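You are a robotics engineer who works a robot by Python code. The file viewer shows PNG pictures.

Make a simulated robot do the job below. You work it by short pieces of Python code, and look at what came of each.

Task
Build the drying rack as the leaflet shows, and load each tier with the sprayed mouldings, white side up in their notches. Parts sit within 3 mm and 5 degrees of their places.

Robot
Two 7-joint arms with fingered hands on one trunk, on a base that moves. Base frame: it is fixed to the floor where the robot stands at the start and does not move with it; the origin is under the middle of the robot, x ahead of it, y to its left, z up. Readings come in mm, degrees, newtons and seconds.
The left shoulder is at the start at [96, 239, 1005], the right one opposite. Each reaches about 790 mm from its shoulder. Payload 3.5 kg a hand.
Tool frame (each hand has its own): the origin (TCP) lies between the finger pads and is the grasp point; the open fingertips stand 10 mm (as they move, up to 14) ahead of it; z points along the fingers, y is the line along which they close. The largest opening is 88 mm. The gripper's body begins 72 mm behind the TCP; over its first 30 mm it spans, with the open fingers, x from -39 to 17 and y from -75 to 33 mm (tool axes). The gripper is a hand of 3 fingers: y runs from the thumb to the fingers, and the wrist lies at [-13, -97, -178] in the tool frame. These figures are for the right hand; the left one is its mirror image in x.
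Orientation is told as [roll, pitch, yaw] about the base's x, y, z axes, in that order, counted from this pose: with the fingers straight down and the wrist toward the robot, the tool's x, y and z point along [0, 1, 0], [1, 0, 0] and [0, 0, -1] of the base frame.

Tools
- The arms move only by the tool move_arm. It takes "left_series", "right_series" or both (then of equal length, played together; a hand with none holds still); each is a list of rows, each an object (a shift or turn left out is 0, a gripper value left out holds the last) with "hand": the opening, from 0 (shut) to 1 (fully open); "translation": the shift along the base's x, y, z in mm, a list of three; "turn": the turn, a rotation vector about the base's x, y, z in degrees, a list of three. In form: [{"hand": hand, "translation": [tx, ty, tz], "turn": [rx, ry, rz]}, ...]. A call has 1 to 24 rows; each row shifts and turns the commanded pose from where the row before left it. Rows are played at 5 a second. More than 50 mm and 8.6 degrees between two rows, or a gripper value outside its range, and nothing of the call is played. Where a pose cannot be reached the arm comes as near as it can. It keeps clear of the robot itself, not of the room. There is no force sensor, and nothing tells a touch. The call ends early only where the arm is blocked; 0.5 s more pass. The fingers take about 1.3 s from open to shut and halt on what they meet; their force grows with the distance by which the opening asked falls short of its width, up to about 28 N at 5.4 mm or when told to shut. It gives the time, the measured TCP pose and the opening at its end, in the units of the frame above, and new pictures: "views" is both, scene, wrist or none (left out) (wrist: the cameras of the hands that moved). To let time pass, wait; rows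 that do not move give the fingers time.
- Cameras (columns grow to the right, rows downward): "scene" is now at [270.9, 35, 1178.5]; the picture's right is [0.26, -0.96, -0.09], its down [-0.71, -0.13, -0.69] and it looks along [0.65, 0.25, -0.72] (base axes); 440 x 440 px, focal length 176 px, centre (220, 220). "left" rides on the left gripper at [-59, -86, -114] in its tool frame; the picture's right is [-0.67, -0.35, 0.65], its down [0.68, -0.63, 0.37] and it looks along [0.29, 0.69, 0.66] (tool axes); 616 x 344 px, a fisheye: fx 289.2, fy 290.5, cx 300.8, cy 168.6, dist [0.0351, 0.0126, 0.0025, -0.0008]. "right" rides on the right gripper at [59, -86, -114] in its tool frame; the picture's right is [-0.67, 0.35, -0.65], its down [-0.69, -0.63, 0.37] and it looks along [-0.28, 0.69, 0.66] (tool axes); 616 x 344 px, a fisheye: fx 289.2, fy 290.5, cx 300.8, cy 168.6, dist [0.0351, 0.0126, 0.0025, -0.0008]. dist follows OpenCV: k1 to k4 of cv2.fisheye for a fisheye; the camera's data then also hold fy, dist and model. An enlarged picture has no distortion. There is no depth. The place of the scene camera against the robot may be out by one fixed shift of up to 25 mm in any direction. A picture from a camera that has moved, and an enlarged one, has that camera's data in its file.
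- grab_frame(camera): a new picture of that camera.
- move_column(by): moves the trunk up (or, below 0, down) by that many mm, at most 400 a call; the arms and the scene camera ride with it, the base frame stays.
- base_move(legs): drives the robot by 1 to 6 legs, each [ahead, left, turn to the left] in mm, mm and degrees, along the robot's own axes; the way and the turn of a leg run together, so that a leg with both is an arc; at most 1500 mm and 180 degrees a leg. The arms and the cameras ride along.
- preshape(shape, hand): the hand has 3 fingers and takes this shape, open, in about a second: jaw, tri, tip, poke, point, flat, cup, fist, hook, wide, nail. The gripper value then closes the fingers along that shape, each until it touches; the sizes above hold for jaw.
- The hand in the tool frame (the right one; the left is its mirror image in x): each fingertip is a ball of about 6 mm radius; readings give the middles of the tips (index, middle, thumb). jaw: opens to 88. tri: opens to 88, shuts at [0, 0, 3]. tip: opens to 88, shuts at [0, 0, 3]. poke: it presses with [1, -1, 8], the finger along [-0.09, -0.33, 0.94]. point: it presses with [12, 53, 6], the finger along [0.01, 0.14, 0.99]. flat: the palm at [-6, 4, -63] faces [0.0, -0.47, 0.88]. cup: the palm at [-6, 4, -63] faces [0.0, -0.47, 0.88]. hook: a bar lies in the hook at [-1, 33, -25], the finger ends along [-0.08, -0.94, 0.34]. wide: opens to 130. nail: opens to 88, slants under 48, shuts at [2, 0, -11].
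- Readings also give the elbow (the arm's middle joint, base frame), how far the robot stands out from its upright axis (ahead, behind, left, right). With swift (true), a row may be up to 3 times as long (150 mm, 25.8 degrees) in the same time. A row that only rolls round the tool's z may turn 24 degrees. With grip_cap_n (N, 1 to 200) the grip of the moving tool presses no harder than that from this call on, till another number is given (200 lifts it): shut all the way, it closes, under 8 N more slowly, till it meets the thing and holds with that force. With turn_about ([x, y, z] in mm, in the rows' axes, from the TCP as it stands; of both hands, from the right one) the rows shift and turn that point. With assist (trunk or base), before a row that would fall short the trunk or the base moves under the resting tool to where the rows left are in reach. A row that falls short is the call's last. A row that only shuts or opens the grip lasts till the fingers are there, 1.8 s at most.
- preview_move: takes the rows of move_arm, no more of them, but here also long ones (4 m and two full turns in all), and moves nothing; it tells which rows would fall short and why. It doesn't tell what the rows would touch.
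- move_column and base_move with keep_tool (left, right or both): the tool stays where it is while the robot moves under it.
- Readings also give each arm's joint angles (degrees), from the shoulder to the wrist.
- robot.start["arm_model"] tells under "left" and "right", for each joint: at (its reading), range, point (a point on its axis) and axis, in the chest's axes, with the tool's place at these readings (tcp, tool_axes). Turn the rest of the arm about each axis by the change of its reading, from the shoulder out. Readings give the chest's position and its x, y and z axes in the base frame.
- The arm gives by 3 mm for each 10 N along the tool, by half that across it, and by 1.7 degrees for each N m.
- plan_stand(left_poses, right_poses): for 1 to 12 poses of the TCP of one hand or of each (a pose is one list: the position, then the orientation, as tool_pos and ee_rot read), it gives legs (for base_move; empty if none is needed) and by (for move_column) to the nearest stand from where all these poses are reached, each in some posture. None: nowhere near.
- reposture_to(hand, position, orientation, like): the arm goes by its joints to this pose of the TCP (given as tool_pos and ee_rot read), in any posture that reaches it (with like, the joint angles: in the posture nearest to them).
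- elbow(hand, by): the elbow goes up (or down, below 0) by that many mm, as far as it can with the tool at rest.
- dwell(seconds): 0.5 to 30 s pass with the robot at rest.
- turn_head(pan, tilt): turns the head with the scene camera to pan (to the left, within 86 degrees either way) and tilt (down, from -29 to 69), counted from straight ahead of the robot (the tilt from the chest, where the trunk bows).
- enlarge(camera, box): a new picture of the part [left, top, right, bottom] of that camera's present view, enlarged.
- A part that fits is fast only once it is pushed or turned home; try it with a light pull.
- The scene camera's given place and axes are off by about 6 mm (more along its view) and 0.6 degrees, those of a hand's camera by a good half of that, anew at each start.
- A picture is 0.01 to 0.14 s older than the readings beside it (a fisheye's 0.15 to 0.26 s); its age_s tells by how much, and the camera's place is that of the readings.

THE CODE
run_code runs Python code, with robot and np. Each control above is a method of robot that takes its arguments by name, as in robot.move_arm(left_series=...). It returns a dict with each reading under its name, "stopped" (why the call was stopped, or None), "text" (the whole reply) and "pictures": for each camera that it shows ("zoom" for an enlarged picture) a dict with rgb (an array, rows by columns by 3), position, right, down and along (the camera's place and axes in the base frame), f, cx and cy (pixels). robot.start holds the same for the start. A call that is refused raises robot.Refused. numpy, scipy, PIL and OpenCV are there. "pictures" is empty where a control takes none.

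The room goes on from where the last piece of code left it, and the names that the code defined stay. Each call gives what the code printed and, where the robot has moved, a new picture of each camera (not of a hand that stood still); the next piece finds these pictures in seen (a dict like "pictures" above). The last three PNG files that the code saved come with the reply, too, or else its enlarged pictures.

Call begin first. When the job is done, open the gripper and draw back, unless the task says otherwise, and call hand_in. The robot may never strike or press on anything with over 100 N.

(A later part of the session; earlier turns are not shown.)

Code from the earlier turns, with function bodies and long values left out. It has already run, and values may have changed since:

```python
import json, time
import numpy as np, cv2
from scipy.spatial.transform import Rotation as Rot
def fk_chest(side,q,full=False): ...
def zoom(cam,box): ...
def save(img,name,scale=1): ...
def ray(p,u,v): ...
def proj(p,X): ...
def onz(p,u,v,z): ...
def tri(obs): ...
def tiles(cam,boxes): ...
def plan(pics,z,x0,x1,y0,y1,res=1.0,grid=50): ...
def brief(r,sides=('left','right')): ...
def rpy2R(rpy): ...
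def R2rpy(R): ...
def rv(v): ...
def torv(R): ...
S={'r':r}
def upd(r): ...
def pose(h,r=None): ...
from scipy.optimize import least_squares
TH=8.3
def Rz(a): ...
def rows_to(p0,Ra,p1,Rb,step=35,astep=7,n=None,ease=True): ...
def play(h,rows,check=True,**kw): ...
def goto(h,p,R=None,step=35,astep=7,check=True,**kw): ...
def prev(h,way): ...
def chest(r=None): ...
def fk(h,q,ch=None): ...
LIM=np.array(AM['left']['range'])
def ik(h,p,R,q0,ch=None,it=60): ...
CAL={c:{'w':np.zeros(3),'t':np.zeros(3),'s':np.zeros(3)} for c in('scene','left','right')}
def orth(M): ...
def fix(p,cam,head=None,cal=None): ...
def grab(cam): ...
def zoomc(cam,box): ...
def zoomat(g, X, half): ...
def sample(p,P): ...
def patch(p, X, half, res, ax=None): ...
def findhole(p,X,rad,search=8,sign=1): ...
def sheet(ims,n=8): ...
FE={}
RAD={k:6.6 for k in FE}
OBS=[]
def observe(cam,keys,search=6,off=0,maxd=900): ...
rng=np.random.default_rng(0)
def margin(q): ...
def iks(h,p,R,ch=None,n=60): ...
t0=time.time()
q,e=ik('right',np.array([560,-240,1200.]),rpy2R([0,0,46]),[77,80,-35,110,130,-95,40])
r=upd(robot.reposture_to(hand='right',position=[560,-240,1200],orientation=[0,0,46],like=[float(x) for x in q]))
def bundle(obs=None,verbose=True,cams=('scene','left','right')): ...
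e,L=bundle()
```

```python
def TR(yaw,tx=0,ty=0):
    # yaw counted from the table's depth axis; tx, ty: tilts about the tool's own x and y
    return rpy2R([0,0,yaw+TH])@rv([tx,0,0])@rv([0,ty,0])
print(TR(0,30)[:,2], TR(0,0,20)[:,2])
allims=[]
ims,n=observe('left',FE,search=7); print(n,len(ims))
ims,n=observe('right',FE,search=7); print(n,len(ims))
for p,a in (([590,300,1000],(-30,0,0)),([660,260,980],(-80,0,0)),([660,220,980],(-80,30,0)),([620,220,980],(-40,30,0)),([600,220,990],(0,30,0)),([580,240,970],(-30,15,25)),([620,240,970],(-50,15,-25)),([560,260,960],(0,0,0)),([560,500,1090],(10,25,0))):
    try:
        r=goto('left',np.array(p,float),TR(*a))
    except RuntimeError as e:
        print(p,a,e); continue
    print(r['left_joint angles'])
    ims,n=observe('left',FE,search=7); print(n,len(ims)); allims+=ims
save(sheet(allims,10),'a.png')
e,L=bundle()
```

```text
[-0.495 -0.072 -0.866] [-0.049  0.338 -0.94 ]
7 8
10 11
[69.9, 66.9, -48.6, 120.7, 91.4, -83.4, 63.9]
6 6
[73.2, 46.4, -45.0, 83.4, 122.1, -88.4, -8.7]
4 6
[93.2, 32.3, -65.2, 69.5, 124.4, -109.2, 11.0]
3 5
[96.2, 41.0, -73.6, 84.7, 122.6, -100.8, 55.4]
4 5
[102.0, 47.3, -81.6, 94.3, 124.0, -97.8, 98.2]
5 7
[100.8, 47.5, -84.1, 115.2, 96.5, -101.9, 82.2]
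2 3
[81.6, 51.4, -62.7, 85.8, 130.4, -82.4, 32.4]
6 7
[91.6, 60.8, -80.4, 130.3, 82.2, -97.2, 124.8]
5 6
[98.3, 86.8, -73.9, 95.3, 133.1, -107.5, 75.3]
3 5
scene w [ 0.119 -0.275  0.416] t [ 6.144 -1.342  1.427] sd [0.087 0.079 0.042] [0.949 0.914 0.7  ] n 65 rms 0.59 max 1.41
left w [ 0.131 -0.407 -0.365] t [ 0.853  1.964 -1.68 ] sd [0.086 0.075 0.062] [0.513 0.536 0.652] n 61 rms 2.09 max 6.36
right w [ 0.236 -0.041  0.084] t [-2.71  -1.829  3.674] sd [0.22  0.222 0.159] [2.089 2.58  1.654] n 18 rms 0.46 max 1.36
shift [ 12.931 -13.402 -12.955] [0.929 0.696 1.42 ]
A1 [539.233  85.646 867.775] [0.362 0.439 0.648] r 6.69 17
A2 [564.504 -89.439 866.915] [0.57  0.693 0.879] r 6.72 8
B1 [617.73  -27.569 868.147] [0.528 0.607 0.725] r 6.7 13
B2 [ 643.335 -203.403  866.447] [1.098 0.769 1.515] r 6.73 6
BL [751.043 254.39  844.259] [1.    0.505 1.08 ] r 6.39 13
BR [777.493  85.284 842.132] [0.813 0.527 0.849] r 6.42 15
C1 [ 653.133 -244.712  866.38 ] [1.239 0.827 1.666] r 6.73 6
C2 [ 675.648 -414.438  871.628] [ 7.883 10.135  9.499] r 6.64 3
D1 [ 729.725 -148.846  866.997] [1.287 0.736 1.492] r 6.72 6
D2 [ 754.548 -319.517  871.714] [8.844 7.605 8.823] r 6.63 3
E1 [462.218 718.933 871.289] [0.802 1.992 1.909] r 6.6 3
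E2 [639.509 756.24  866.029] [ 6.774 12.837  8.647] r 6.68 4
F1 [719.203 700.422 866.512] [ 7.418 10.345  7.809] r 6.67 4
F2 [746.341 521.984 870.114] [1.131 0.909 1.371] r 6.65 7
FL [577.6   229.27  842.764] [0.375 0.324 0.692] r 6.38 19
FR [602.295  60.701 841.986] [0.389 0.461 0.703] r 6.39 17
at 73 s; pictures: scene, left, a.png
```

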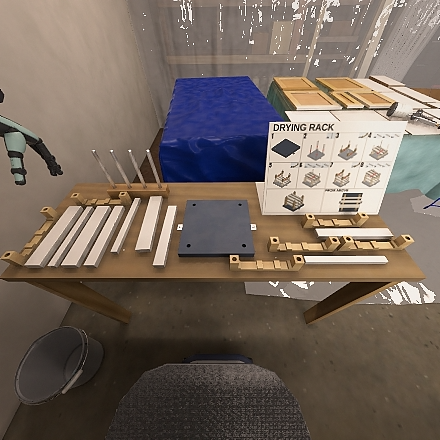

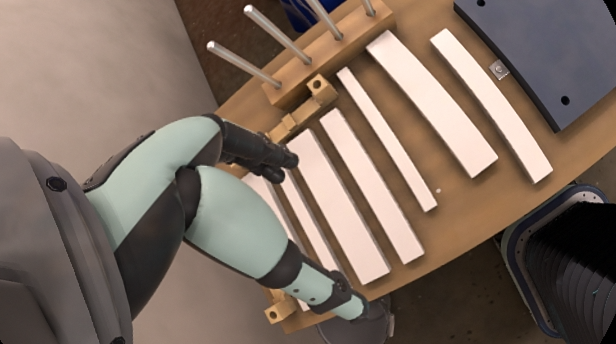

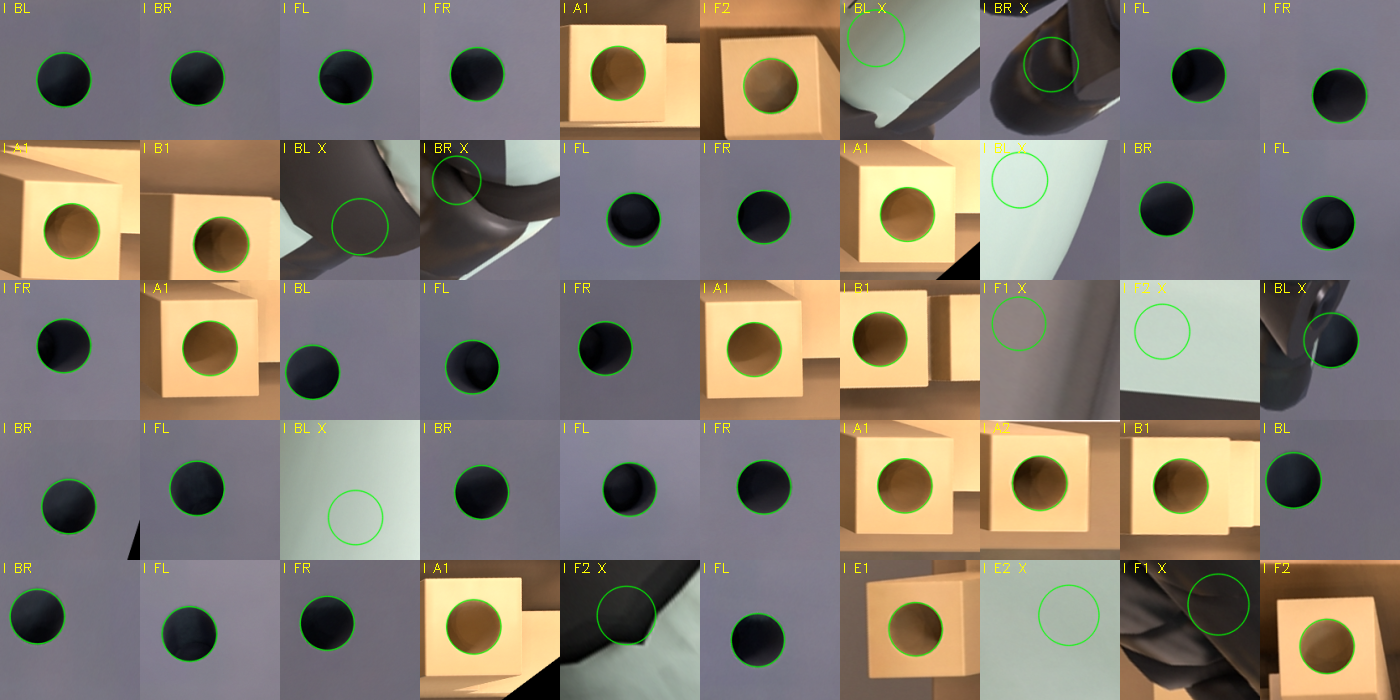

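```python
for t in sorted({o['t'] for o in OBS if o['cam']=='left'}):
    print(t)
    for o,ee,l in zip(OBS,e,L):
        if o['cam']=='left' and o['t']==t: print('   ',o['k'],ee.round(1),round(l),o['d'].round(2))
def camtool(g,h):
    p,R=pose(h); raw=g['raw']; Rc=orth(np.array([raw[a] for a in('right','down','along')]).T)
    return R.T@(raw['position']-p), torv(R.T@Rc)
for i in range(4):
    g=grab('left'); z=zoomat(g,FE['FL'],20); c=findhole(z,FE['FL'],6.5,7)[0]
    print(S['r']['time_s'],pose('left')[0],S['r']['left_ee_rot'],g['raw']['position'],camtool(g,'left'),c,S['r']['chest position'])
    upd(robot.dwell(seconds=0.7))
```

```text
41.6
    BL [ 0.4 -0.6  0.6] 684 [ 0.56 -0.4   0.72]
    FL [ 0.3 -0.7  0.6] 603 [ 0.74 -0.27  0.62]
    F2 [-0.4 -1.  -0.4] 618 [ 0.29 -0.2   0.94]
44.0
    BL [-0.9  3.3 -0.9] 492 [ 0.3  -0.26  0.92]
    BR [ 0.2  3.1 -1.3] 541 [ 0.49 -0.45  0.75]
    FL [-0.3  3.  -0.4] 391 [ 0.54 -0.04  0.84]
    FR [ 0.5  2.5 -1.2] 448 [ 0.72 -0.29  0.63]
    A1 [ 0.5  2.4 -1.1] 391 [ 0.78 -0.2   0.59]
    B1 [ 0.9  1.8 -1. ] 482 [ 0.76 -0.42  0.5 ]
    E2 [-0.4  0.3  0.2] 642 [-0.31  0.38  0.87]
46.8
    BL [-0.9 -0.3 -0.8] 433 [0.04 0.11 0.99]
    BR [-0.7  0.5 -1.1] 505 [ 0.1  -0.22  0.97]
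    FL [-0.6 -0.6 -0.1] 346 [0.42 0.09 0.9 ]
    FR [-0.2  0.1 -0.2] 430 [ 0.42 -0.29  0.86]
    A1 [-0.1 -0.2  0.1] 377 [ 0.53 -0.29  0.8 ]
    B1 [-0.2  0.2 -0.3] 476 [ 0.38 -0.46  0.81]
54.8
    BL [-0.4 -1.1  0. ] 577 [ 0.24 -0.05  0.97]
    BR [-0.1 -0.9  0.5] 655 [ 0.29 -0.28  0.91]
    FL [-0.6 -1.   0.2] 505 [ 0.51 -0.03  0.86]
    FR [-0.3 -1.2  0.7] 590 [ 0.53 -0.29  0.8 ]
    A1 [-0.4 -1.2  0.7] 539 [ 0.61 -0.27  0.75]
    A2 [-0.6 -1.2  1.1] 661 [ 0.58 -0.47  0.67]
    B1 [-0.5 -1.5  1.3] 631 [ 0.51 -0.42  0.75]
56.9
    BL [0.9 0.6 0.8] 376 [ 0.11 -0.03  0.99]
    BR [1.1 0.1 1.1] 441 [ 0.26 -0.38  0.89]
    FL [1.  0.5 0.3] 287 [0.53 0.09 0.84]
    FR [ 1.  -0.7  1. ] 365 [ 0.61 -0.35  0.71]
    A1 [ 0.8 -0.9  0.9] 315 [ 0.73 -0.3   0.62]
    F2 [ 0.9 -0.   0.9] 429 [-0.25  0.49  0.83]
59.1
    FL [-2.1  0.  -0. ] 269 [0.56 0.06 0.82]
    FR [ 3.6  0.9 -0.7] 366 [ 0.32 -0.3   0.9 ]
    A1 [ 2.8 -0.6  0.2] 332 [ 0.45 -0.38  0.8 ]
    B1 [ 6.2  1.1 -0.8] 421 [ 0.19 -0.44  0.88]
60.7
    FL [-0.9 -0.3  0.1] 279 [ 0.47 -0.    0.88]
    FR [ 0.1 -0.8  0.4] 322 [ 0.15 -0.45  0.88]
    A1 [-0.2 -0.7  0.4] 293 [ 0.34 -0.5   0.8 ]
62.4
    BR [-1.1 -2.5  0. ] 359 [-0.13 -0.39  0.91]
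    FL [1.8 1.1 0.2] 284 [0.34 0.17 0.92]
    FR [-0.9  0.8 -0.4] 305 [ 0.38 -0.4   0.84]
    A1 [-0.3  1.8 -0.6] 273 [ 0.57 -0.3   0.77]
64.2
    BL [ 2.8 -3.1  0.5] 343 [-0.12 -0.22  0.97]
    FL [ 3.   0.5 -0. ] 296 [0.24 0.18 0.96]
    FR [-0.  -0.4  0.1] 306 [ 0.6  -0.22  0.77]
    A1 [ 0.1  1.1 -0.3] 277 [ 0.68 -0.    0.74]
    B1 [-1.9 -1.3  0.7] 324 [ 0.71 -0.4   0.58]
66.2
    BR [1.8 2.9 1.3] 378 [-0.02 -0.51  0.86]
    FL [-0.2 -1.4 -0.5] 248 [0.41 0.02 0.91]
68.3
    BR [-0.3  0.7 -0.7] 387 [-0.12 -0.24  0.96]
    FL [-1.4  0.7 -0.1] 278 [0.27 0.3  0.91]
    FR [-0.7  0.5 -0.5] 348 [ 0.35 -0.19  0.92]
    A1 [-0.8  0.4 -0.2] 314 [ 0.51 -0.12  0.85]
    A2 [-0.3  0.5 -0.7] 440 [ 0.47 -0.44  0.76]
    B1 [-0.6  0.1 -0.3] 391 [ 0.35 -0.4   0.85]
70.5
    BL [ 0.  -3.4 -0.9] 359 [ 0.1  -0.2   0.97]
    BR [-1.6 -3.9 -0.3] 390 [ 0.39 -0.49  0.78]
    FL [ 0.7 -0.4  0.2] 251 [0.4  0.15 0.9 ]
    FR [-1.1 -1.4  0.2] 291 [ 0.74 -0.27  0.62]
    A1 [-0.7 -0.2 -0.1] 237 [ 0.82 -0.12  0.55]
73.3
    FL [ 1.1 -0.2  0.2] 437 [ 0.76 -0.2   0.61]
    E1 [-0.3  0.3  0.3] 462 [-0.09  0.48  0.87]
    F2 [0.2 0.7 0.3] 417 [ 0.06 -0.28  0.96]
73.3 [ 559.8  502.1 1089. ] [0.0, 25.0, 18.2] [ 550.   436.9 1225.5] (array([ -58.877,  -84.581, -111.17 ]), array([ -41.54 ,  -46.983, -130.798])) [576.523 229.567 842.764] [139.4, 84.3, 1145.1]
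74.0 [ 559.8  502.  1089. ] [0.0, 25.0, 18.2] [ 550.   436.7 1225.5] (array([ -58.972,  -84.609, -111.157]), array([ -41.544,  -46.989, -130.792])) [576.183 230.213 842.764] [139.4, 84.2, 1145.1]
74.7 [ 559.8  502.  1089. ] [0.0, 25.0, 18.2] [ 550.   436.8 1225.5] (array([ -58.877,  -84.581, -111.17 ]), array([ -41.545,  -46.994, -130.791])) [576.189 230.321 842.764] [139.4, 84.2, 1145.1]
75.4 [ 559.8  502.  1089. ] [0.0, 25.0, 18.2] [ 550.   436.8 1225.5] (array([ -58.877,  -84.581, -111.17 ]), array([ -41.542,  -46.993, -130.792])) [576.183 230.322 842.764] [139.4, 84.2, 1145.1]
at 76 s; pictures: scene, 296_zoom.png, 299_zoom.png, 302_zoom.png
```

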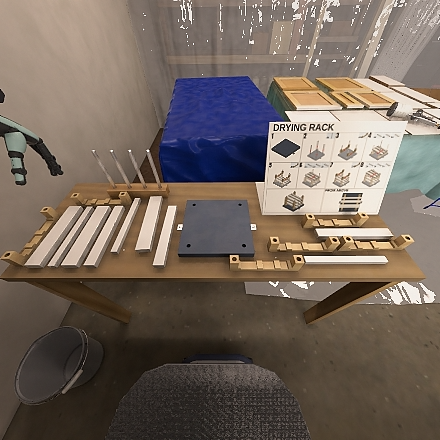

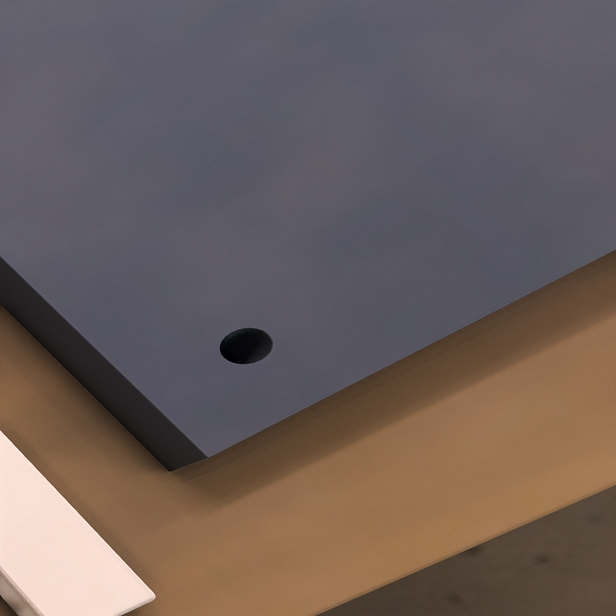

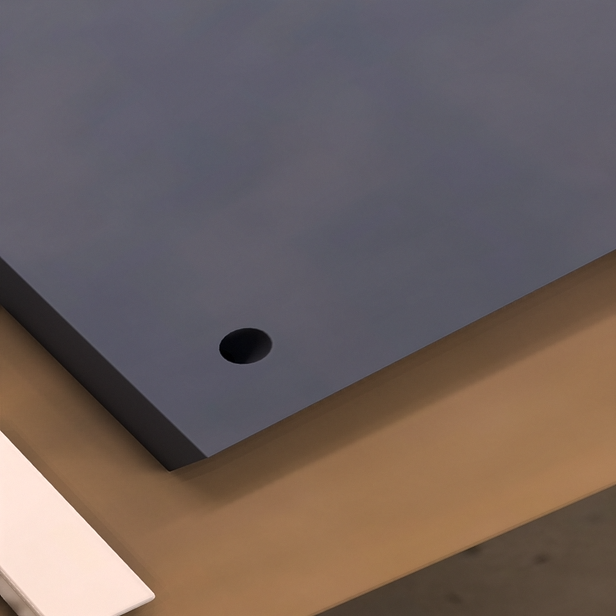

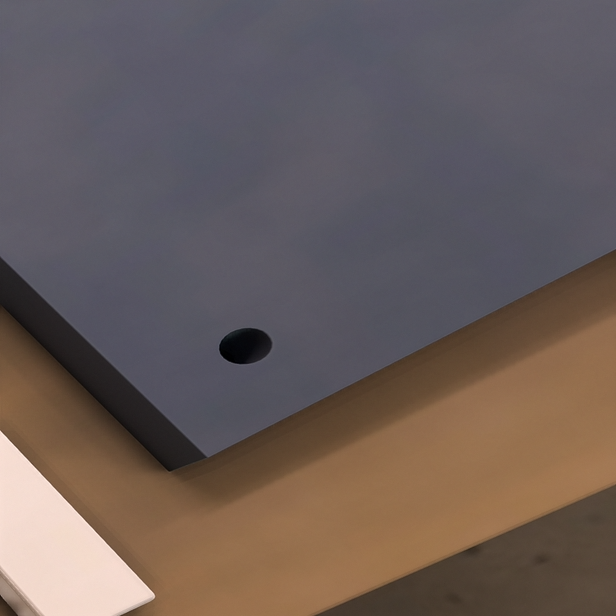

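```python
OBS_old=list(OBS); OBS.clear()
CT={'left':[],'right':[]}
def settle(s=1.0): return upd(robot.dwell(seconds=s))
def calview(h,p=None,a=None,search=6):
    if p is not None:
        try: goto(h,np.array(p,float),TR(*a))
        except RuntimeError as e:
            print(p,a,e); return
    settle(1.2)
    ct=camtool(grab(h),h); CT[h].append(np.r_[ct[0],ct[1]])
    n0=len(OBS); ims,n=observe(h,FE,search=search)
    for o in OBS[n0:]: o['tcp']=pose(h); o['q']=S['r'][h+'_joint angles']
    print(n,len(ims),CT[h][-1].round(2),(pose(h)[0]-p).round(1) if p is not None else '')
calview('left')
for p,a in (([520,560,1080],(20,0,0)),([560,300,1040],(-20,0,0)),([560,260,960],(0,0,0)),([620,240,970],(-50,15,-25)),([560,260,970],(-30,15,25)),([600,220,990],(0,30,0)),([620,220,980],(-40,30,0)),([660,220,980],(-80,30,0)),([700,270,980],(-80,0,0)),([720,200,960],(-90,0,0)),([600,280,1000],(-30,0,0)),([520,400,1100],(-30,0,0))):
    calview('left',p,a)
calview('right')
for pan,tilt in ((0,42),(40,45),(-35,50),(15,60),(-10,25)):
    upd(robot.turn_head(pan=pan,tilt=tilt)); settle(1); ims,n=observe('scene',FE,search=7); print(pan,tilt,n,len(ims))
e,L=bundle()
```

```text
3 5 [ -58.88  -84.58 -111.17  -41.55  -46.99 -130.79] 
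5 5 [ -58.98  -84.63 -112.75  -41.56  -46.83 -130.67] [-1.5 -0.6  0.1]
7 7 [ -58.8   -85.75 -111.46  -41.84  -47.08 -130.6 ] [ 1.7 -1.2 -1.3]
5 6 [ -59.94  -85.32 -112.3   -41.73  -46.83 -130.79] [-2.2  0.   1.1]
6 7 [ -57.52  -85.08 -112.88  -41.55  -46.85 -130.95] [ 0.6  0.8 -0.3]
2 2 [ -58.27  -85.04 -109.81  -41.48  -46.91 -130.78] [ 1.3 -1.1  1.9]
5 7 [ -57.44  -83.73 -112.73  -41.62  -46.73 -130.67] [-0.1 -1.1 -1.1]
4 5 [ -57.55  -84.42 -111.76  -41.76  -46.92 -130.68] [-0.4  0.5  1.2]
3 5 [ -56.99  -84.16 -112.44  -41.46  -46.82 -130.88] [-0.2  0.7 -1.3]
6 6 [ -58.    -85.06 -112.75  -41.79  -46.93 -130.8 ] [-0.8  1.7  0.5]
7 7 [ -58.47  -85.3  -111.9   -41.52  -46.82 -130.94] [ 1.7 -0.5 -0.5]
6 6 [ -56.94  -86.25 -112.25  -41.58  -46.92 -130.82] [-0.3 -1.8  0.9]
6 7 [ -58.8   -86.59 -112.05  -41.56  -46.82 -130.83] [-1.5  0.8  0.3]
10 11 [  57.78  -86.37 -114.15  -41.73   46.99  130.89] 
0 42 16 16
40 45 10 10
-35 50 12 12
15 60 14 14
-10 25 14 14
scene w [ 0.149 -0.201  0.471] t [ 6.183 -1.066  1.458] sd [0.085 0.073 0.04 ] [0.895 0.884 0.686] n 66 rms 0.19 max 0.5
left w [ 0.173 -0.027 -0.291] t [ 0.507 -0.4   -0.661] sd [0.087 0.088 0.057] [0.546 0.49  0.512] n 65 rms 0.75 max 1.36
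right w [ 0.134 -0.09   0.026] t [-6.444 -2.882  3.966] sd [0.247 0.297 0.185] [2.96  2.701 2.254] n 10 rms 0.17 max 0.31
shift [ 12.104 -15.339 -14.535] [0.955 0.639 1.334]
A1 [537.945  83.349 867.902] [0.317 0.35  0.592] r 6.68 16
A2 [562.383 -91.01  867.606] [0.601 0.797 0.949] r 6.68 6
B1 [615.806 -29.497 867.911] [0.406 0.601 0.678] r 6.68 11
B2 [ 640.266 -204.122  867.784] [1.279 1.253 1.733] r 6.67 5
BL [751.581 250.655 842.099] [0.551 0.343 0.723] r 6.4 15
BR [774.963  82.286 842.076] [0.664 0.47  0.777] r 6.39 14
C1 [ 649.814 -245.117  867.799] [1.443 1.482 1.902] r 6.67 5
C2 [ 676.359 -418.98   867.984] [ 7.849 10.15   9.465] r 6.62 3
D1 [ 726.04  -150.191  868.057] [0.85  0.984 0.984] r 6.65 6
D2 [ 756.306 -324.273  867.417] [8.874 7.657 8.847] r 6.65 3
E1 [463.701 719.452 867.468] [0.66  1.566 1.65 ] r 6.67 5
E2 [638.294 749.762 866.68 ] [2.118 3.348 3.164] r 6.66 4
F1 [717.752 694.496 866.749] [2.268 2.45  2.629] r 6.68 6
F2 [747.831 519.61  868.608] [1.05  0.735 1.217] r 6.67 8
FL [577.267 226.501 841.924] [0.284 0.265 0.585] r 6.38 18
FR [600.588  58.114 841.931] [0.31  0.399 0.659] r 6.37 16
at 128 s; pictures: scene, left, 535_zoom.png, 536_zoom.png, 537_zoom.png
```

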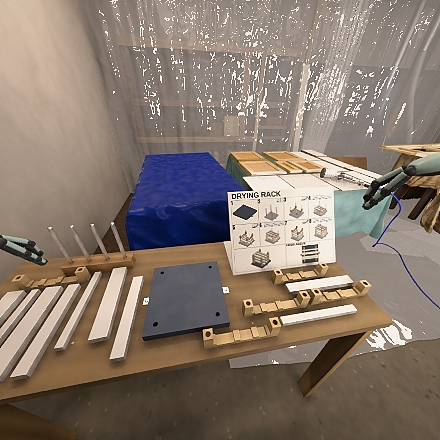

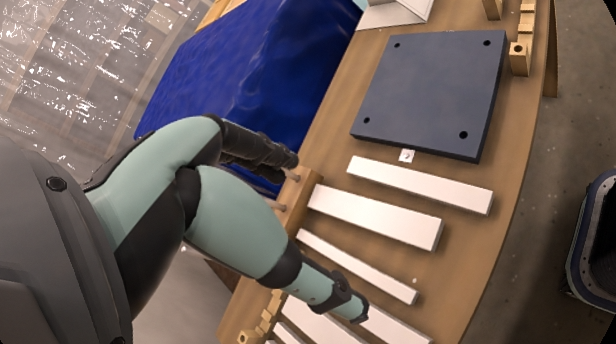

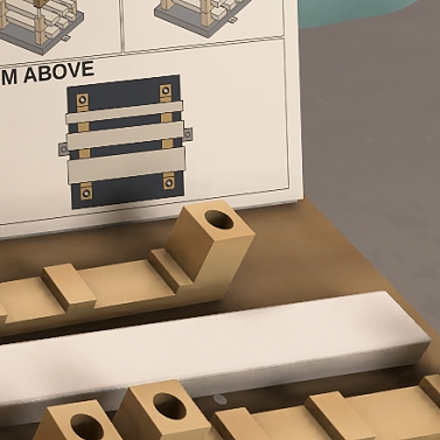

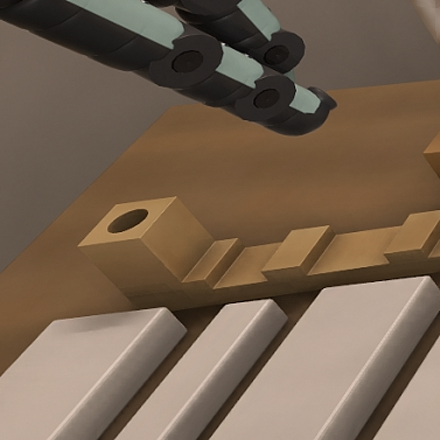

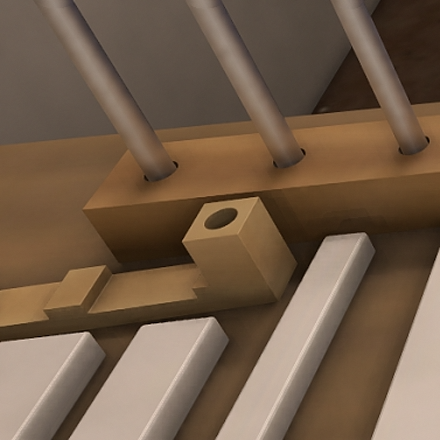

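```python
upd(robot.turn_head(pan=0,tilt=42))
goto('left',np.array([500,470,1120.]),TR(-30))
for p,a in (([560,-160,1080],(30,0,0)),([590,-40,1000],(30,0,0)),([600,-20,970],(0,0,0)),([640,20,980],(50,15,25)),([600,0,980],(30,15,-25)),([620,40,990],(0,30,0)),([640,60,980],(40,30,0)),([660,80,980],(80,30,0)),([680,20,990],(80,0,0)),([690,90,960],(90,0,0)),([600,-60,1000],(50,0,0)),([570,-250,1000],(20,10,0)),([540,-330,1020],(0,20,0)),([540,-200,1120],(30,0,0))):
    calview('right',p,a); print('    ',S['r']['right_joint angles'])
e,L=bundle()
```

```text
10 11 [  57.1   -84.79 -113.8   -41.44   46.9   130.81] [-1.9  0.1  0.8]
     [46.1, 120.6, -27.9, 130.6, 128.1, -51.7, 20.9]
8 8 [  58.14  -83.21 -113.29  -41.31   46.98  130.84] [ 0.6 -1.4 -1. ]
     [57.5, 75.9, -36.8, 131.6, 93.9, -83.3, 63.2]
6 7 [  57.46  -85.28 -113.65  -41.44   46.87  130.83] [0.7 1.3 1. ]
     [68.0, 65.9, -52.6, 132.8, 85.7, -107.6, 112.4]
4 6 [  56.86  -86.68 -114.75  -41.58   46.82  130.81] [-0.6  0.8 -0.9]
     [69.0, 52.9, -43.4, 89.7, 129.2, -98.5, 37.7]
5 6 [  58.62  -85.05 -112.09  -41.61   46.61  130.97] [ 1.  -1.7  1.6]
     [83.8, 56.7, -64.0, 124.0, 100.3, -117.6, 81.0]
8 9 [  58.95  -84.6  -113.13  -41.61   46.93  130.85] [ 0.2  1.  -0.6]
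     [89.2, 51.6, -65.6, 98.7, 122.8, -112.0, 102.3]
6 6 [  57.88  -86.69 -114.37  -41.72   46.71  130.76] [-0.1  0.8 -1.4]
     [84.6, 42.4, -57.2, 89.2, 120.4, -115.8, 60.4]
6 8 [  57.28  -87.19 -114.14  -41.7    46.7   130.76] [-0.8  0.6 -0.2]
     [83.4, 32.9, -50.5, 78.4, 122.3, -123.7, 21.5]
5 6 [  58.45  -85.78 -113.6   -41.44   46.89  130.71] [ 1.9 -1.7  0.7]
     [63.0, 44.1, -26.0, 88.2, 121.1, -106.5, -1.4]
5 6 [  58.87  -85.57 -112.9   -41.53   46.86  130.77] [-0.8  0.  -0.1]
     [67.9, 31.3, -29.1, 75.4, 117.5, -107.6, -11.7]
6 7 [  58.53  -85.12 -112.2   -41.51   46.8   130.88] [1.3 0.7 2.2]
     [43.4, 63.7, -14.6, 122.5, 109.9, -96.1, 33.1]
6 7 [  57.82  -82.44 -113.81  -41.52   47.08  131.06] [-4.2 -1.1 -2.4]
     [2.8, 81.6, 21.4, 121.4, 115.5, -97.2, 39.4]
6 6 [  57.83  -85.09 -112.74  -41.69   46.84  130.92] [3.4 0.8 1.5]
     [-13.1, 87.9, 37.0, 112.6, 124.9, -108.3, 53.1]
10 11 [  57.43  -86.99 -112.35  -41.5    47.03  130.73] [ 0.7 -1.5  0.6]
     [3.9, 90.2, 39.6, 123.9, 135.0, -98.3, 39.6]
scene w [ 0.129 -0.282  0.4  ] t [ 5.944 -1.09   1.395] sd [0.08  0.064 0.032] [0.824 0.851 0.634] n 66 rms 0.29 max 0.77
left w [ 0.125  0.035 -0.383] t [-0.633 -1.298 -1.769] sd [0.077 0.083 0.052] [0.504 0.464 0.395] n 65 rms 0.95 max 1.75
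right w [ 0.229 -0.023  0.005] t [-5.077 -1.587  3.635] sd [0.051 0.051 0.042] [0.353 0.29  0.325] n 101 rms 0.74 max 1.81
shift [ 12.746 -17.071 -13.206] [0.53  0.544 1.064]
A1 [538.31   82.313 869.34 ] [0.194 0.2   0.357] r 6.67 28
A2 [563.207 -91.603 869.774] [0.278 0.284 0.462] r 6.66 15
B1 [616.382 -30.331 869.826] [0.231 0.25  0.381] r 6.66 23
B2 [ 641.459 -204.487  869.256] [0.494 0.359 0.727] r 6.66 10
BL [751.633 250.34  843.335] [0.399 0.301 0.479] r 6.38 22
BR [775.182  81.927 843.518] [0.429 0.276 0.485] r 6.38 22
C1 [ 650.978 -245.396  869.403] [0.749 0.414 1.112] r 6.66 8
C2 [ 677.829 -419.246  869.249] [1.839 1.814 2.428] r 6.63 5
D1 [ 727.272 -150.366  869.477] [0.6   0.373 0.678] r 6.65 11
D2 [ 757.235 -324.387  868.972] [0.828 0.706 0.896] r 6.63 7
E1 [463.632 719.611 868.05 ] [0.587 1.548 1.602] r 6.68 5
E2 [638.094 749.487 867.869] [2.    3.286 3.027] r 6.67 4
F1 [717.699 694.49  867.65 ] [2.17  2.43  2.513] r 6.68 6
F2 [748.083 519.625 869.565] [0.756 0.653 0.882] r 6.66 9
FL [577.294 225.854 843.231] [0.206 0.231 0.396] r 6.37 29
FR [601.01   57.207 843.384] [0.199 0.206 0.387] r 6.37 28
at 172 s; pictures: scene, right, left, 713_zoom.png, 714_zoom.png, 715_zoom.png
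```

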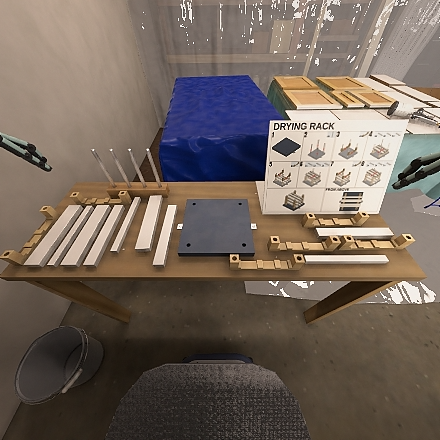

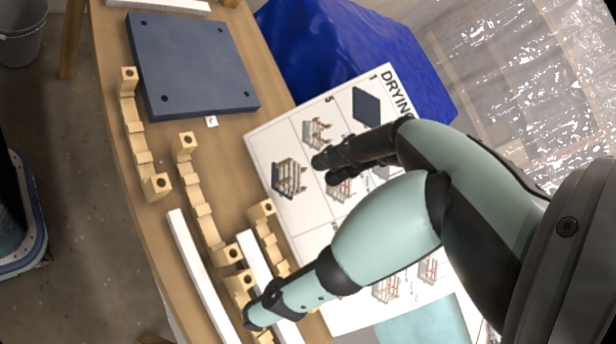

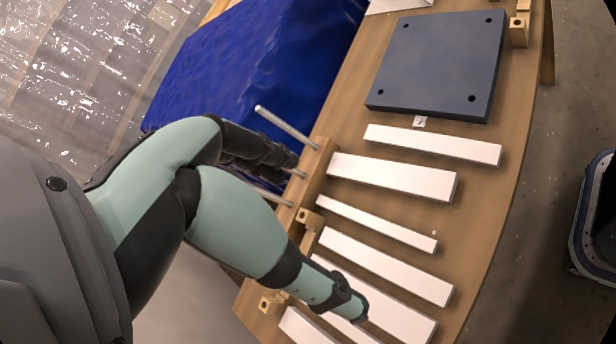

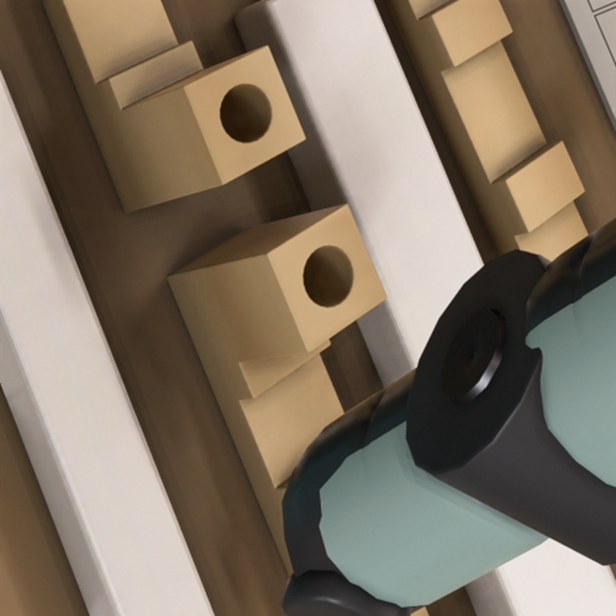

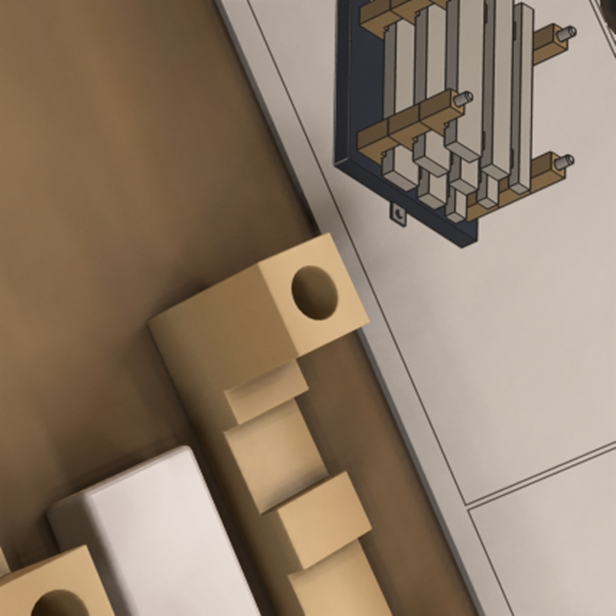

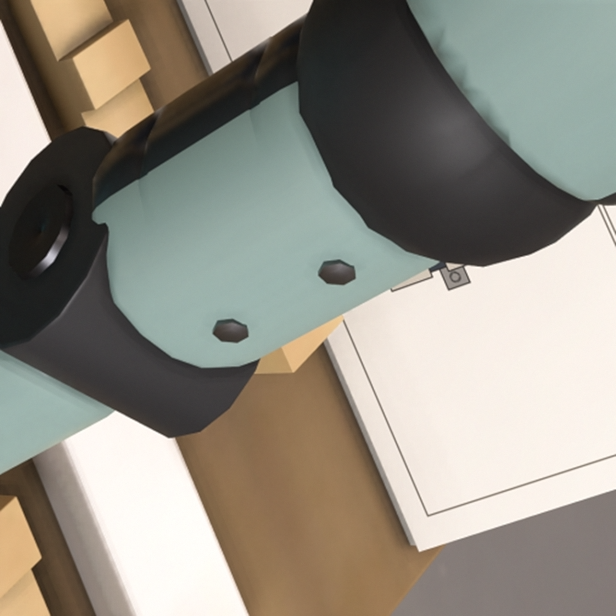

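```python
from scipy.sparse import lil_matrix
def rawR(raw): return orth(np.array([raw[a] for a in('right','down','along')]).T)
def bundle2(obs,bias_sig=2.0,verbose=True):
    cams=('scene','left','right')
    keys=sorted({o['k'] for o in obs}); ki={k:i for i,k in enumerate(keys)}
    views=sorted({(o['cam'],o['t']) for o in obs}); vi={v:i for i,v in enumerate(views)}
    vo=[next(o for o in obs if (o['cam'],o['t'])==v) for v in views]
    Rc=np.array([rawR(o['raw']) for o in vo]); Pc=np.array([o['raw']['position'] for o in vo]); Rh=np.array([Rz(o['head']) for o in vo])
    vc=np.array([cams.index(v[0]) for v in views]); hv=np.array([i for i,o in enumerate(vo) if 'tcp' in o])
    Pt=np.array([vo[i]['tcp'][0] for i in hv]); Rt=np.array([vo[i]['tcp'][1] for i in hv])
    ov=np.array([vi[(o['cam'],o['t'])] for o in obs]); kk=np.array([ki[o['k']] for o in obs]); D=np.array([o['d'] for o in obs])
    nv=len(views); nk=len(keys)
    T0=np.array([[0,0,0]]+[np.mean(CT[h],0)[:3] for h in('left','right')]); W0=np.array([[0,0,0]]+[np.mean(CT[h],0)[3:] for h in('left','right')])
    def un(x):
        a=x[:45].reshape(5,3,3); return a[0],a[1],a[2],a[3],a[4],x[45:45+3*nk].reshape(-1,3),x[45+3*nk:].reshape(nv,6)
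    RV=lambda a:Rot.from_rotvec(np.radians(a)).as_matrix()
    def parts(x):
        w,t,s,tt,tw,X,N=un(x)
        Rv=Rc@RV(w)[vc]@RV(N[:,3:]); Pv=Pc+np.einsum('nij,nj->ni',Rc,t[vc])+np.einsum('nij,nj->ni',Rh,s[vc])+N[:,:3]
        d=np.einsum('nij,nj->ni',Rv[ov],D); v=X[kk]-Pv[ov]; L=(v*d).sum(1); e=v-d*L[:,None]
        Rtc=RV(W0)@RV(tw)
        Rte=Rv[hv]@Rtc[vc[hv]].transpose(0,2,1); Pte=Pv[hv]-np.einsum('nij,nj->ni',Rte,(T0+tt)[vc[hv]])
        ep=Pte-Pt-np.einsum('nij,nj->ni',Rh[hv],s[vc[hv]]); er=np.degrees(Rot.from_matrix(Rte@Rt.transpose(0,2,1)).as_rotvec())
        return e,L,ep,er,Rtc
    X0=np.array([FE[k] for k in keys])
    def res(x):
        w,t,s,tt,tw,X,N=un(x); e,L,ep,er,_=parts(x)
        sp=np.where(vc==0,0.3,0.6)[:,None]
        return np.r_[(e/(0.03+0.0002*L)[:,None]).ravel(),w.ravel()/0.6,t.ravel()/6,s[0]/20,s[1:].ravel()/bias_sig,tt.ravel()/8,tw.ravel()/1,(X-X0).ravel()/200,(N[:,:3]/sp).ravel(),N[:,3:].ravel()/0.06,ep.ravel()/0.6,er.ravel()/0.1]
    x0=np.r_[np.ravel([CAL[c]['w'] for c in cams]),np.ravel([CAL[c]['t'] for c in cams]),np.ravel([CAL[c]['s'] for c in cams]),np.zeros(18),X0.ravel(),np.zeros(nv*6)]
    f=least_squares(res,x0,loss='soft_l1',f_scale=2.5,x_scale='jac')
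    w,t,s,tt,tw,X,N=un(f.x); e,L,ep,er,Rtc=parts(f.x); en=np.linalg.norm(e,axis=1)
    sd=un(np.sqrt(np.diag(np.linalg.inv(f.jac.T@f.jac))))
    out={}
    for i,c in enumerate(cams):
        m=vc==i
        print(c,'w',w[i],'t',t[i],sd[1][i],'s',s[i],sd[2][i],'\n   rms',np.sqrt(np.mean(en[m[ov]]**2)).round(3),'view noise',N[m].std(0))
        out[c]={'w':w[i],'t':t[i],'s':s[i],'Tp':T0[i]+tt[i],'TR':Rtc[i]}
        if i: print('   cam in tool',T0[i]+tt[i],sd[3][i],'tcp err',ep[vc[hv]==i].std(0),er[vc[hv]==i].std(0))
    for k in keys: print(k,X[ki[k]],sd[5][ki[k]],'r',np.mean([o['ang']*l for o,l in zip(obs,L) if o['k']==k]).round(2))
    return out,{k:X[ki[k]].copy() for k in keys},(views,N,ep,er)
t0=time.time()
out,FE2,dbg=bundle2(OBS); print(time.time()-t0)
```

```text
scene w [ 0.109 -0.265  0.422] t [ 6.117 -1.273  1.241] [0.405 0.62  0.766] s [ 12.442 -16.559 -13.195] [1.514 1.511 1.784] 
   rms 0.066 view noise [0.02  0.028 0.046 0.004 0.005 0.006]
left w [ 0.123  0.139 -0.397] t [-0.73  -0.695 -1.208] [0.406 0.325 0.454] s [-0.185 -0.388  0.736] [1.424 1.433 1.472] 
   rms 0.048 view noise [0.451 0.617 0.352 0.033 0.048 0.053]
   cam in tool [ -58.521  -85.213 -113.577] [0.313 0.314 0.54 ] tcp err [0.531 0.491 0.53 ] [0.051 0.064 0.075]
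right w [0.165 0.072 0.03 ] t [-5.483 -1.933  2.614] [0.422 0.309 0.459] s [ 0.066  0.547 -0.606] [1.424 1.433 1.471] 
   rms 0.048 view noise [0.408 0.512 0.527 0.045 0.044 0.054]
   cam in tool [  62.204  -84.293 -108.774] [0.314 0.324 0.542] tcp err [0.759 0.539 0.571] [0.074 0.041 0.064]
A1 [537.911  82.701 869.864] [1.423 1.432 1.471] r 6.66
A2 [562.344 -91.352 869.927] [1.43  1.442 1.475] r 6.66
B1 [615.834 -30.051 869.87 ] [1.429 1.438 1.473] r 6.66
B2 [ 640.252 -204.1    869.89 ] [1.444 1.457 1.483] r 6.65
BL [751.048 250.207 843.853] [1.44  1.443 1.477] r 6.37
BR [774.604  82.065 843.861] [1.44  1.441 1.476] r 6.37
C1 [ 649.799 -244.988  869.957] [1.452 1.464 1.491] r 6.65
C2 [ 676.749 -418.875  869.738] [1.522 1.557 1.574] r 6.62
D1 [ 726.276 -150.289  869.837] [1.446 1.455 1.48 ] r 6.65
D2 [ 755.932 -323.71   869.739] [1.477 1.49  1.497] r 6.62
E1 [462.838 717.763 869.76 ] [1.48  1.545 1.527] r 6.65
E2 [636.074 746.476 870.026] [1.532 1.647 1.59 ] r 6.63
F1 [715.99  692.43  869.479] [1.537 1.577 1.558] r 6.65
F2 [747.312 519.186 869.558] [1.469 1.477 1.496] r 6.66
FL [576.919 225.768 843.892] [1.425 1.435 1.474] r 6.36
FR [600.513  57.58  843.875] [1.425 1.433 1.472] r 6.36
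1.5592219829559326
at 172 s; pictures: none, as the robot has not moved
```

```python
for c in CAL: CAL[c].update(out[c])
FE.update(FE2)
for k in FE: RAD[k]=6.37 if k in('BL','BR','FL','FR') else 6.65
TH=7.99
C0=np.mean([FE[k] for k in('BL','BR','FL','FR')],0); ZB=C0[2]; C0[2]=0
RT=Rz(TH)
def W(u,v=None,z=None):
    a=np.array(u,float) if v is None else np.array([u,v,z],float)
    return a@RT.T+C0
def T(X): return (np.array(X,float)-C0)@RT
for k in FE: print(k,T(FE[k]))
def tplan(pics,z,u0,u1,v0,v1,res=0.5,grid=20):
    us=np.arange(u1,u0,-res); vs=np.arange(v1,v0,-res)
    V,U=np.meshgrid(vs,us); P=W(np.stack([U,V,np.full(U.shape,z)],-1))
    out=np.zeros(U.shape+(3,),np.uint8)
    for p in pics:
        if p is None: continue
        uv=proj(p,P.reshape(-1,3)); h,w=p['rgb'].shape[:2]
        m=((uv[:,0]>1)&(uv[:,0]<w-1)&(uv[:,1]>1)&(uv[:,1]<h-1)).reshape(U.shape)
        out[m]=sample(p,P)[m]
    if grid:
        for u in np.arange(np.ceil(u0/grid)*grid,u1,grid):
            r=int(round((u1-u)/res)); cv2.putText(out,'%d'%u,(2,r+4),0,0.35,(0,255,0),1)
            for v in np.arange(np.ceil(v0/grid)*grid,v1,grid): cv2.circle(out,(int(round((v1-v)/res)),r),1,(0,255,0),-1)
        for v in np.arange(np.ceil(v0/grid)*grid,v1,grid): cv2.putText(out,'%d'%v,(int(round((v1-v)/res))-10,12),0,0.35,(0,255,0),1)
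    return out
def vplan(p,Xa,Xb,z0,z1,res=0.2,grid=10):
    # vertical plane through table points Xa -> Xb (u,v)
    Xa=np.array(Xa,float);Xb=np.array(Xb,float);L=np.linalg.norm(Xb-Xa);d=(Xb-Xa)/L
    s=np.arange(0,L,res); zs=np.arange(z1,z0,-res); Sg,Z=np.meshgrid(s,zs)
    out=np.clip(sample(p,W(np.stack([Xa[0]+Sg*d[0],Xa[1]+Sg*d[1],Z],-1))),0,255).astype(np.uint8)
    for z in np.arange(np.ceil(z0/grid)*grid,z1,grid):
        r=int(round((z1-z)/res)); cv2.putText(out,'%d'%z,(2,r+4),0,0.35,(0,255,0),1)
        for a in np.arange(0,L,grid): cv2.circle(out,(int(round(a/res)),r),1,(0,255,0),-1)
    for a in np.arange(0,L,grid): cv2.putText(out,'%d'%a,(int(round(a/res))-8,12),0,0.35,(0,255,0),1)
    return out
upd(robot.turn_head(pan=-15,tilt=55)); settle()
g=grab('scene'); cA=(FE['A1']+FE['A2'])/2
zA=zoomat(g,cA-[0,0,20],120)
a=T(cA); print(a)
save(tplan([zA],869.9,a[0]-30,a[0]+30,a[1]-120,a[1]+120,0.2,10),'a.png')
save(zA['rgb'],'c.png',2)
```

```text
BL [ 87.932  84.903 843.853]
BR [ 87.888 -84.88  843.861]
FL [-87.903  84.906 843.892]
FR [-87.917 -84.929 843.875]
A1 [-146.419  -51.35   869.864]
A2 [-146.417 -227.109  869.927]
B1 [ -84.925 -173.839  869.87 ]
B2 [ -84.936 -349.593  869.89 ]
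C1 [ -81.166 -391.411  869.957]
C2 [ -78.648 -567.356  869.738]
D1 [   7.731 -308.26   869.837]
D2 [  12.994 -484.12   869.739]
E1 [-132.489  587.982  869.76 ]
E2 [ 43.056 592.337 870.026]
F1 [114.684 527.707 869.479]
F2 [121.621 351.791 869.558]
[-146.418 -139.23   869.896]
at 174 s; pictures: scene, a.png, c.png
```

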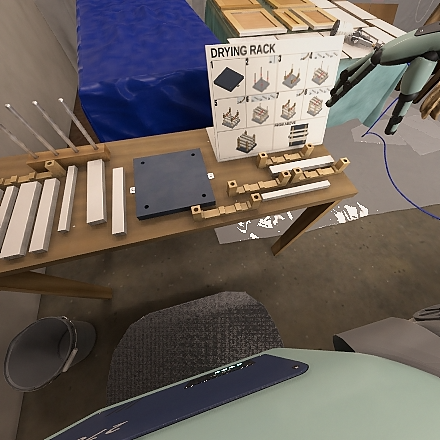

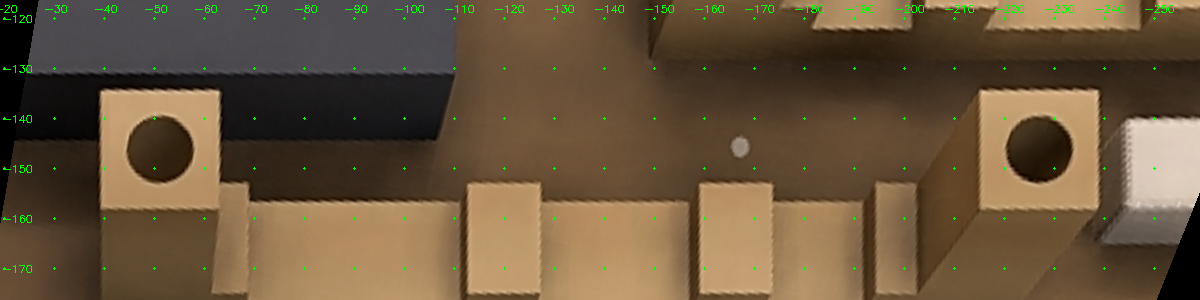

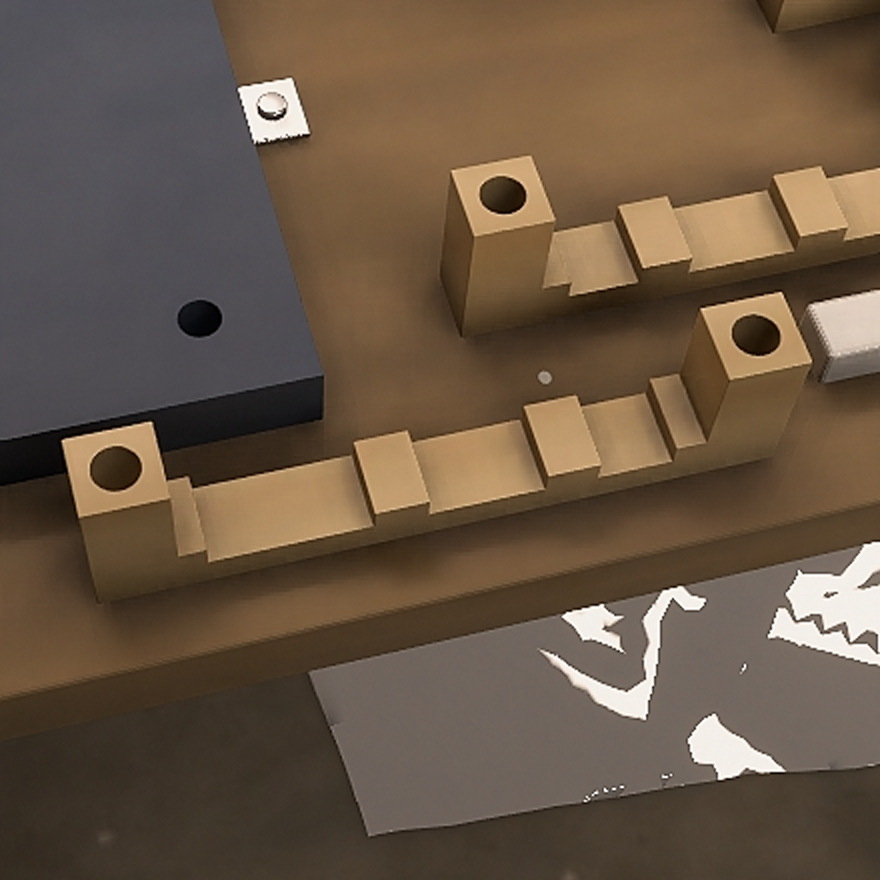

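```python
z1=zoomat(g,W(-158,-90,840),62); z2=zoomat(g,W(-158,-190,840),62)
a=vplan(z1,(-158.4,-29.23),(-158.4,-149.23),810,880,0.1,10); b=vplan(z2,(-158.4,-129.23),(-158.4,-249.23),810,880,0.1,10)
save(a,'a.png');save(b,'b.png')
upd(robot.turn_head(pan=35,tilt=35)); settle()
g=grab('scene'); gl=grab('left')
zs_=zoomat(g,W(160,370,920),130); zl_=zoomat(gl,W(160,330,920),130)
save(np.hstack([cv2.resize(zs_['rgb'],(616,616)),zl_['rgb']]),'c.png')
```

```text
at 177 s; pictures: scene, a.png, b.png, c.png
```

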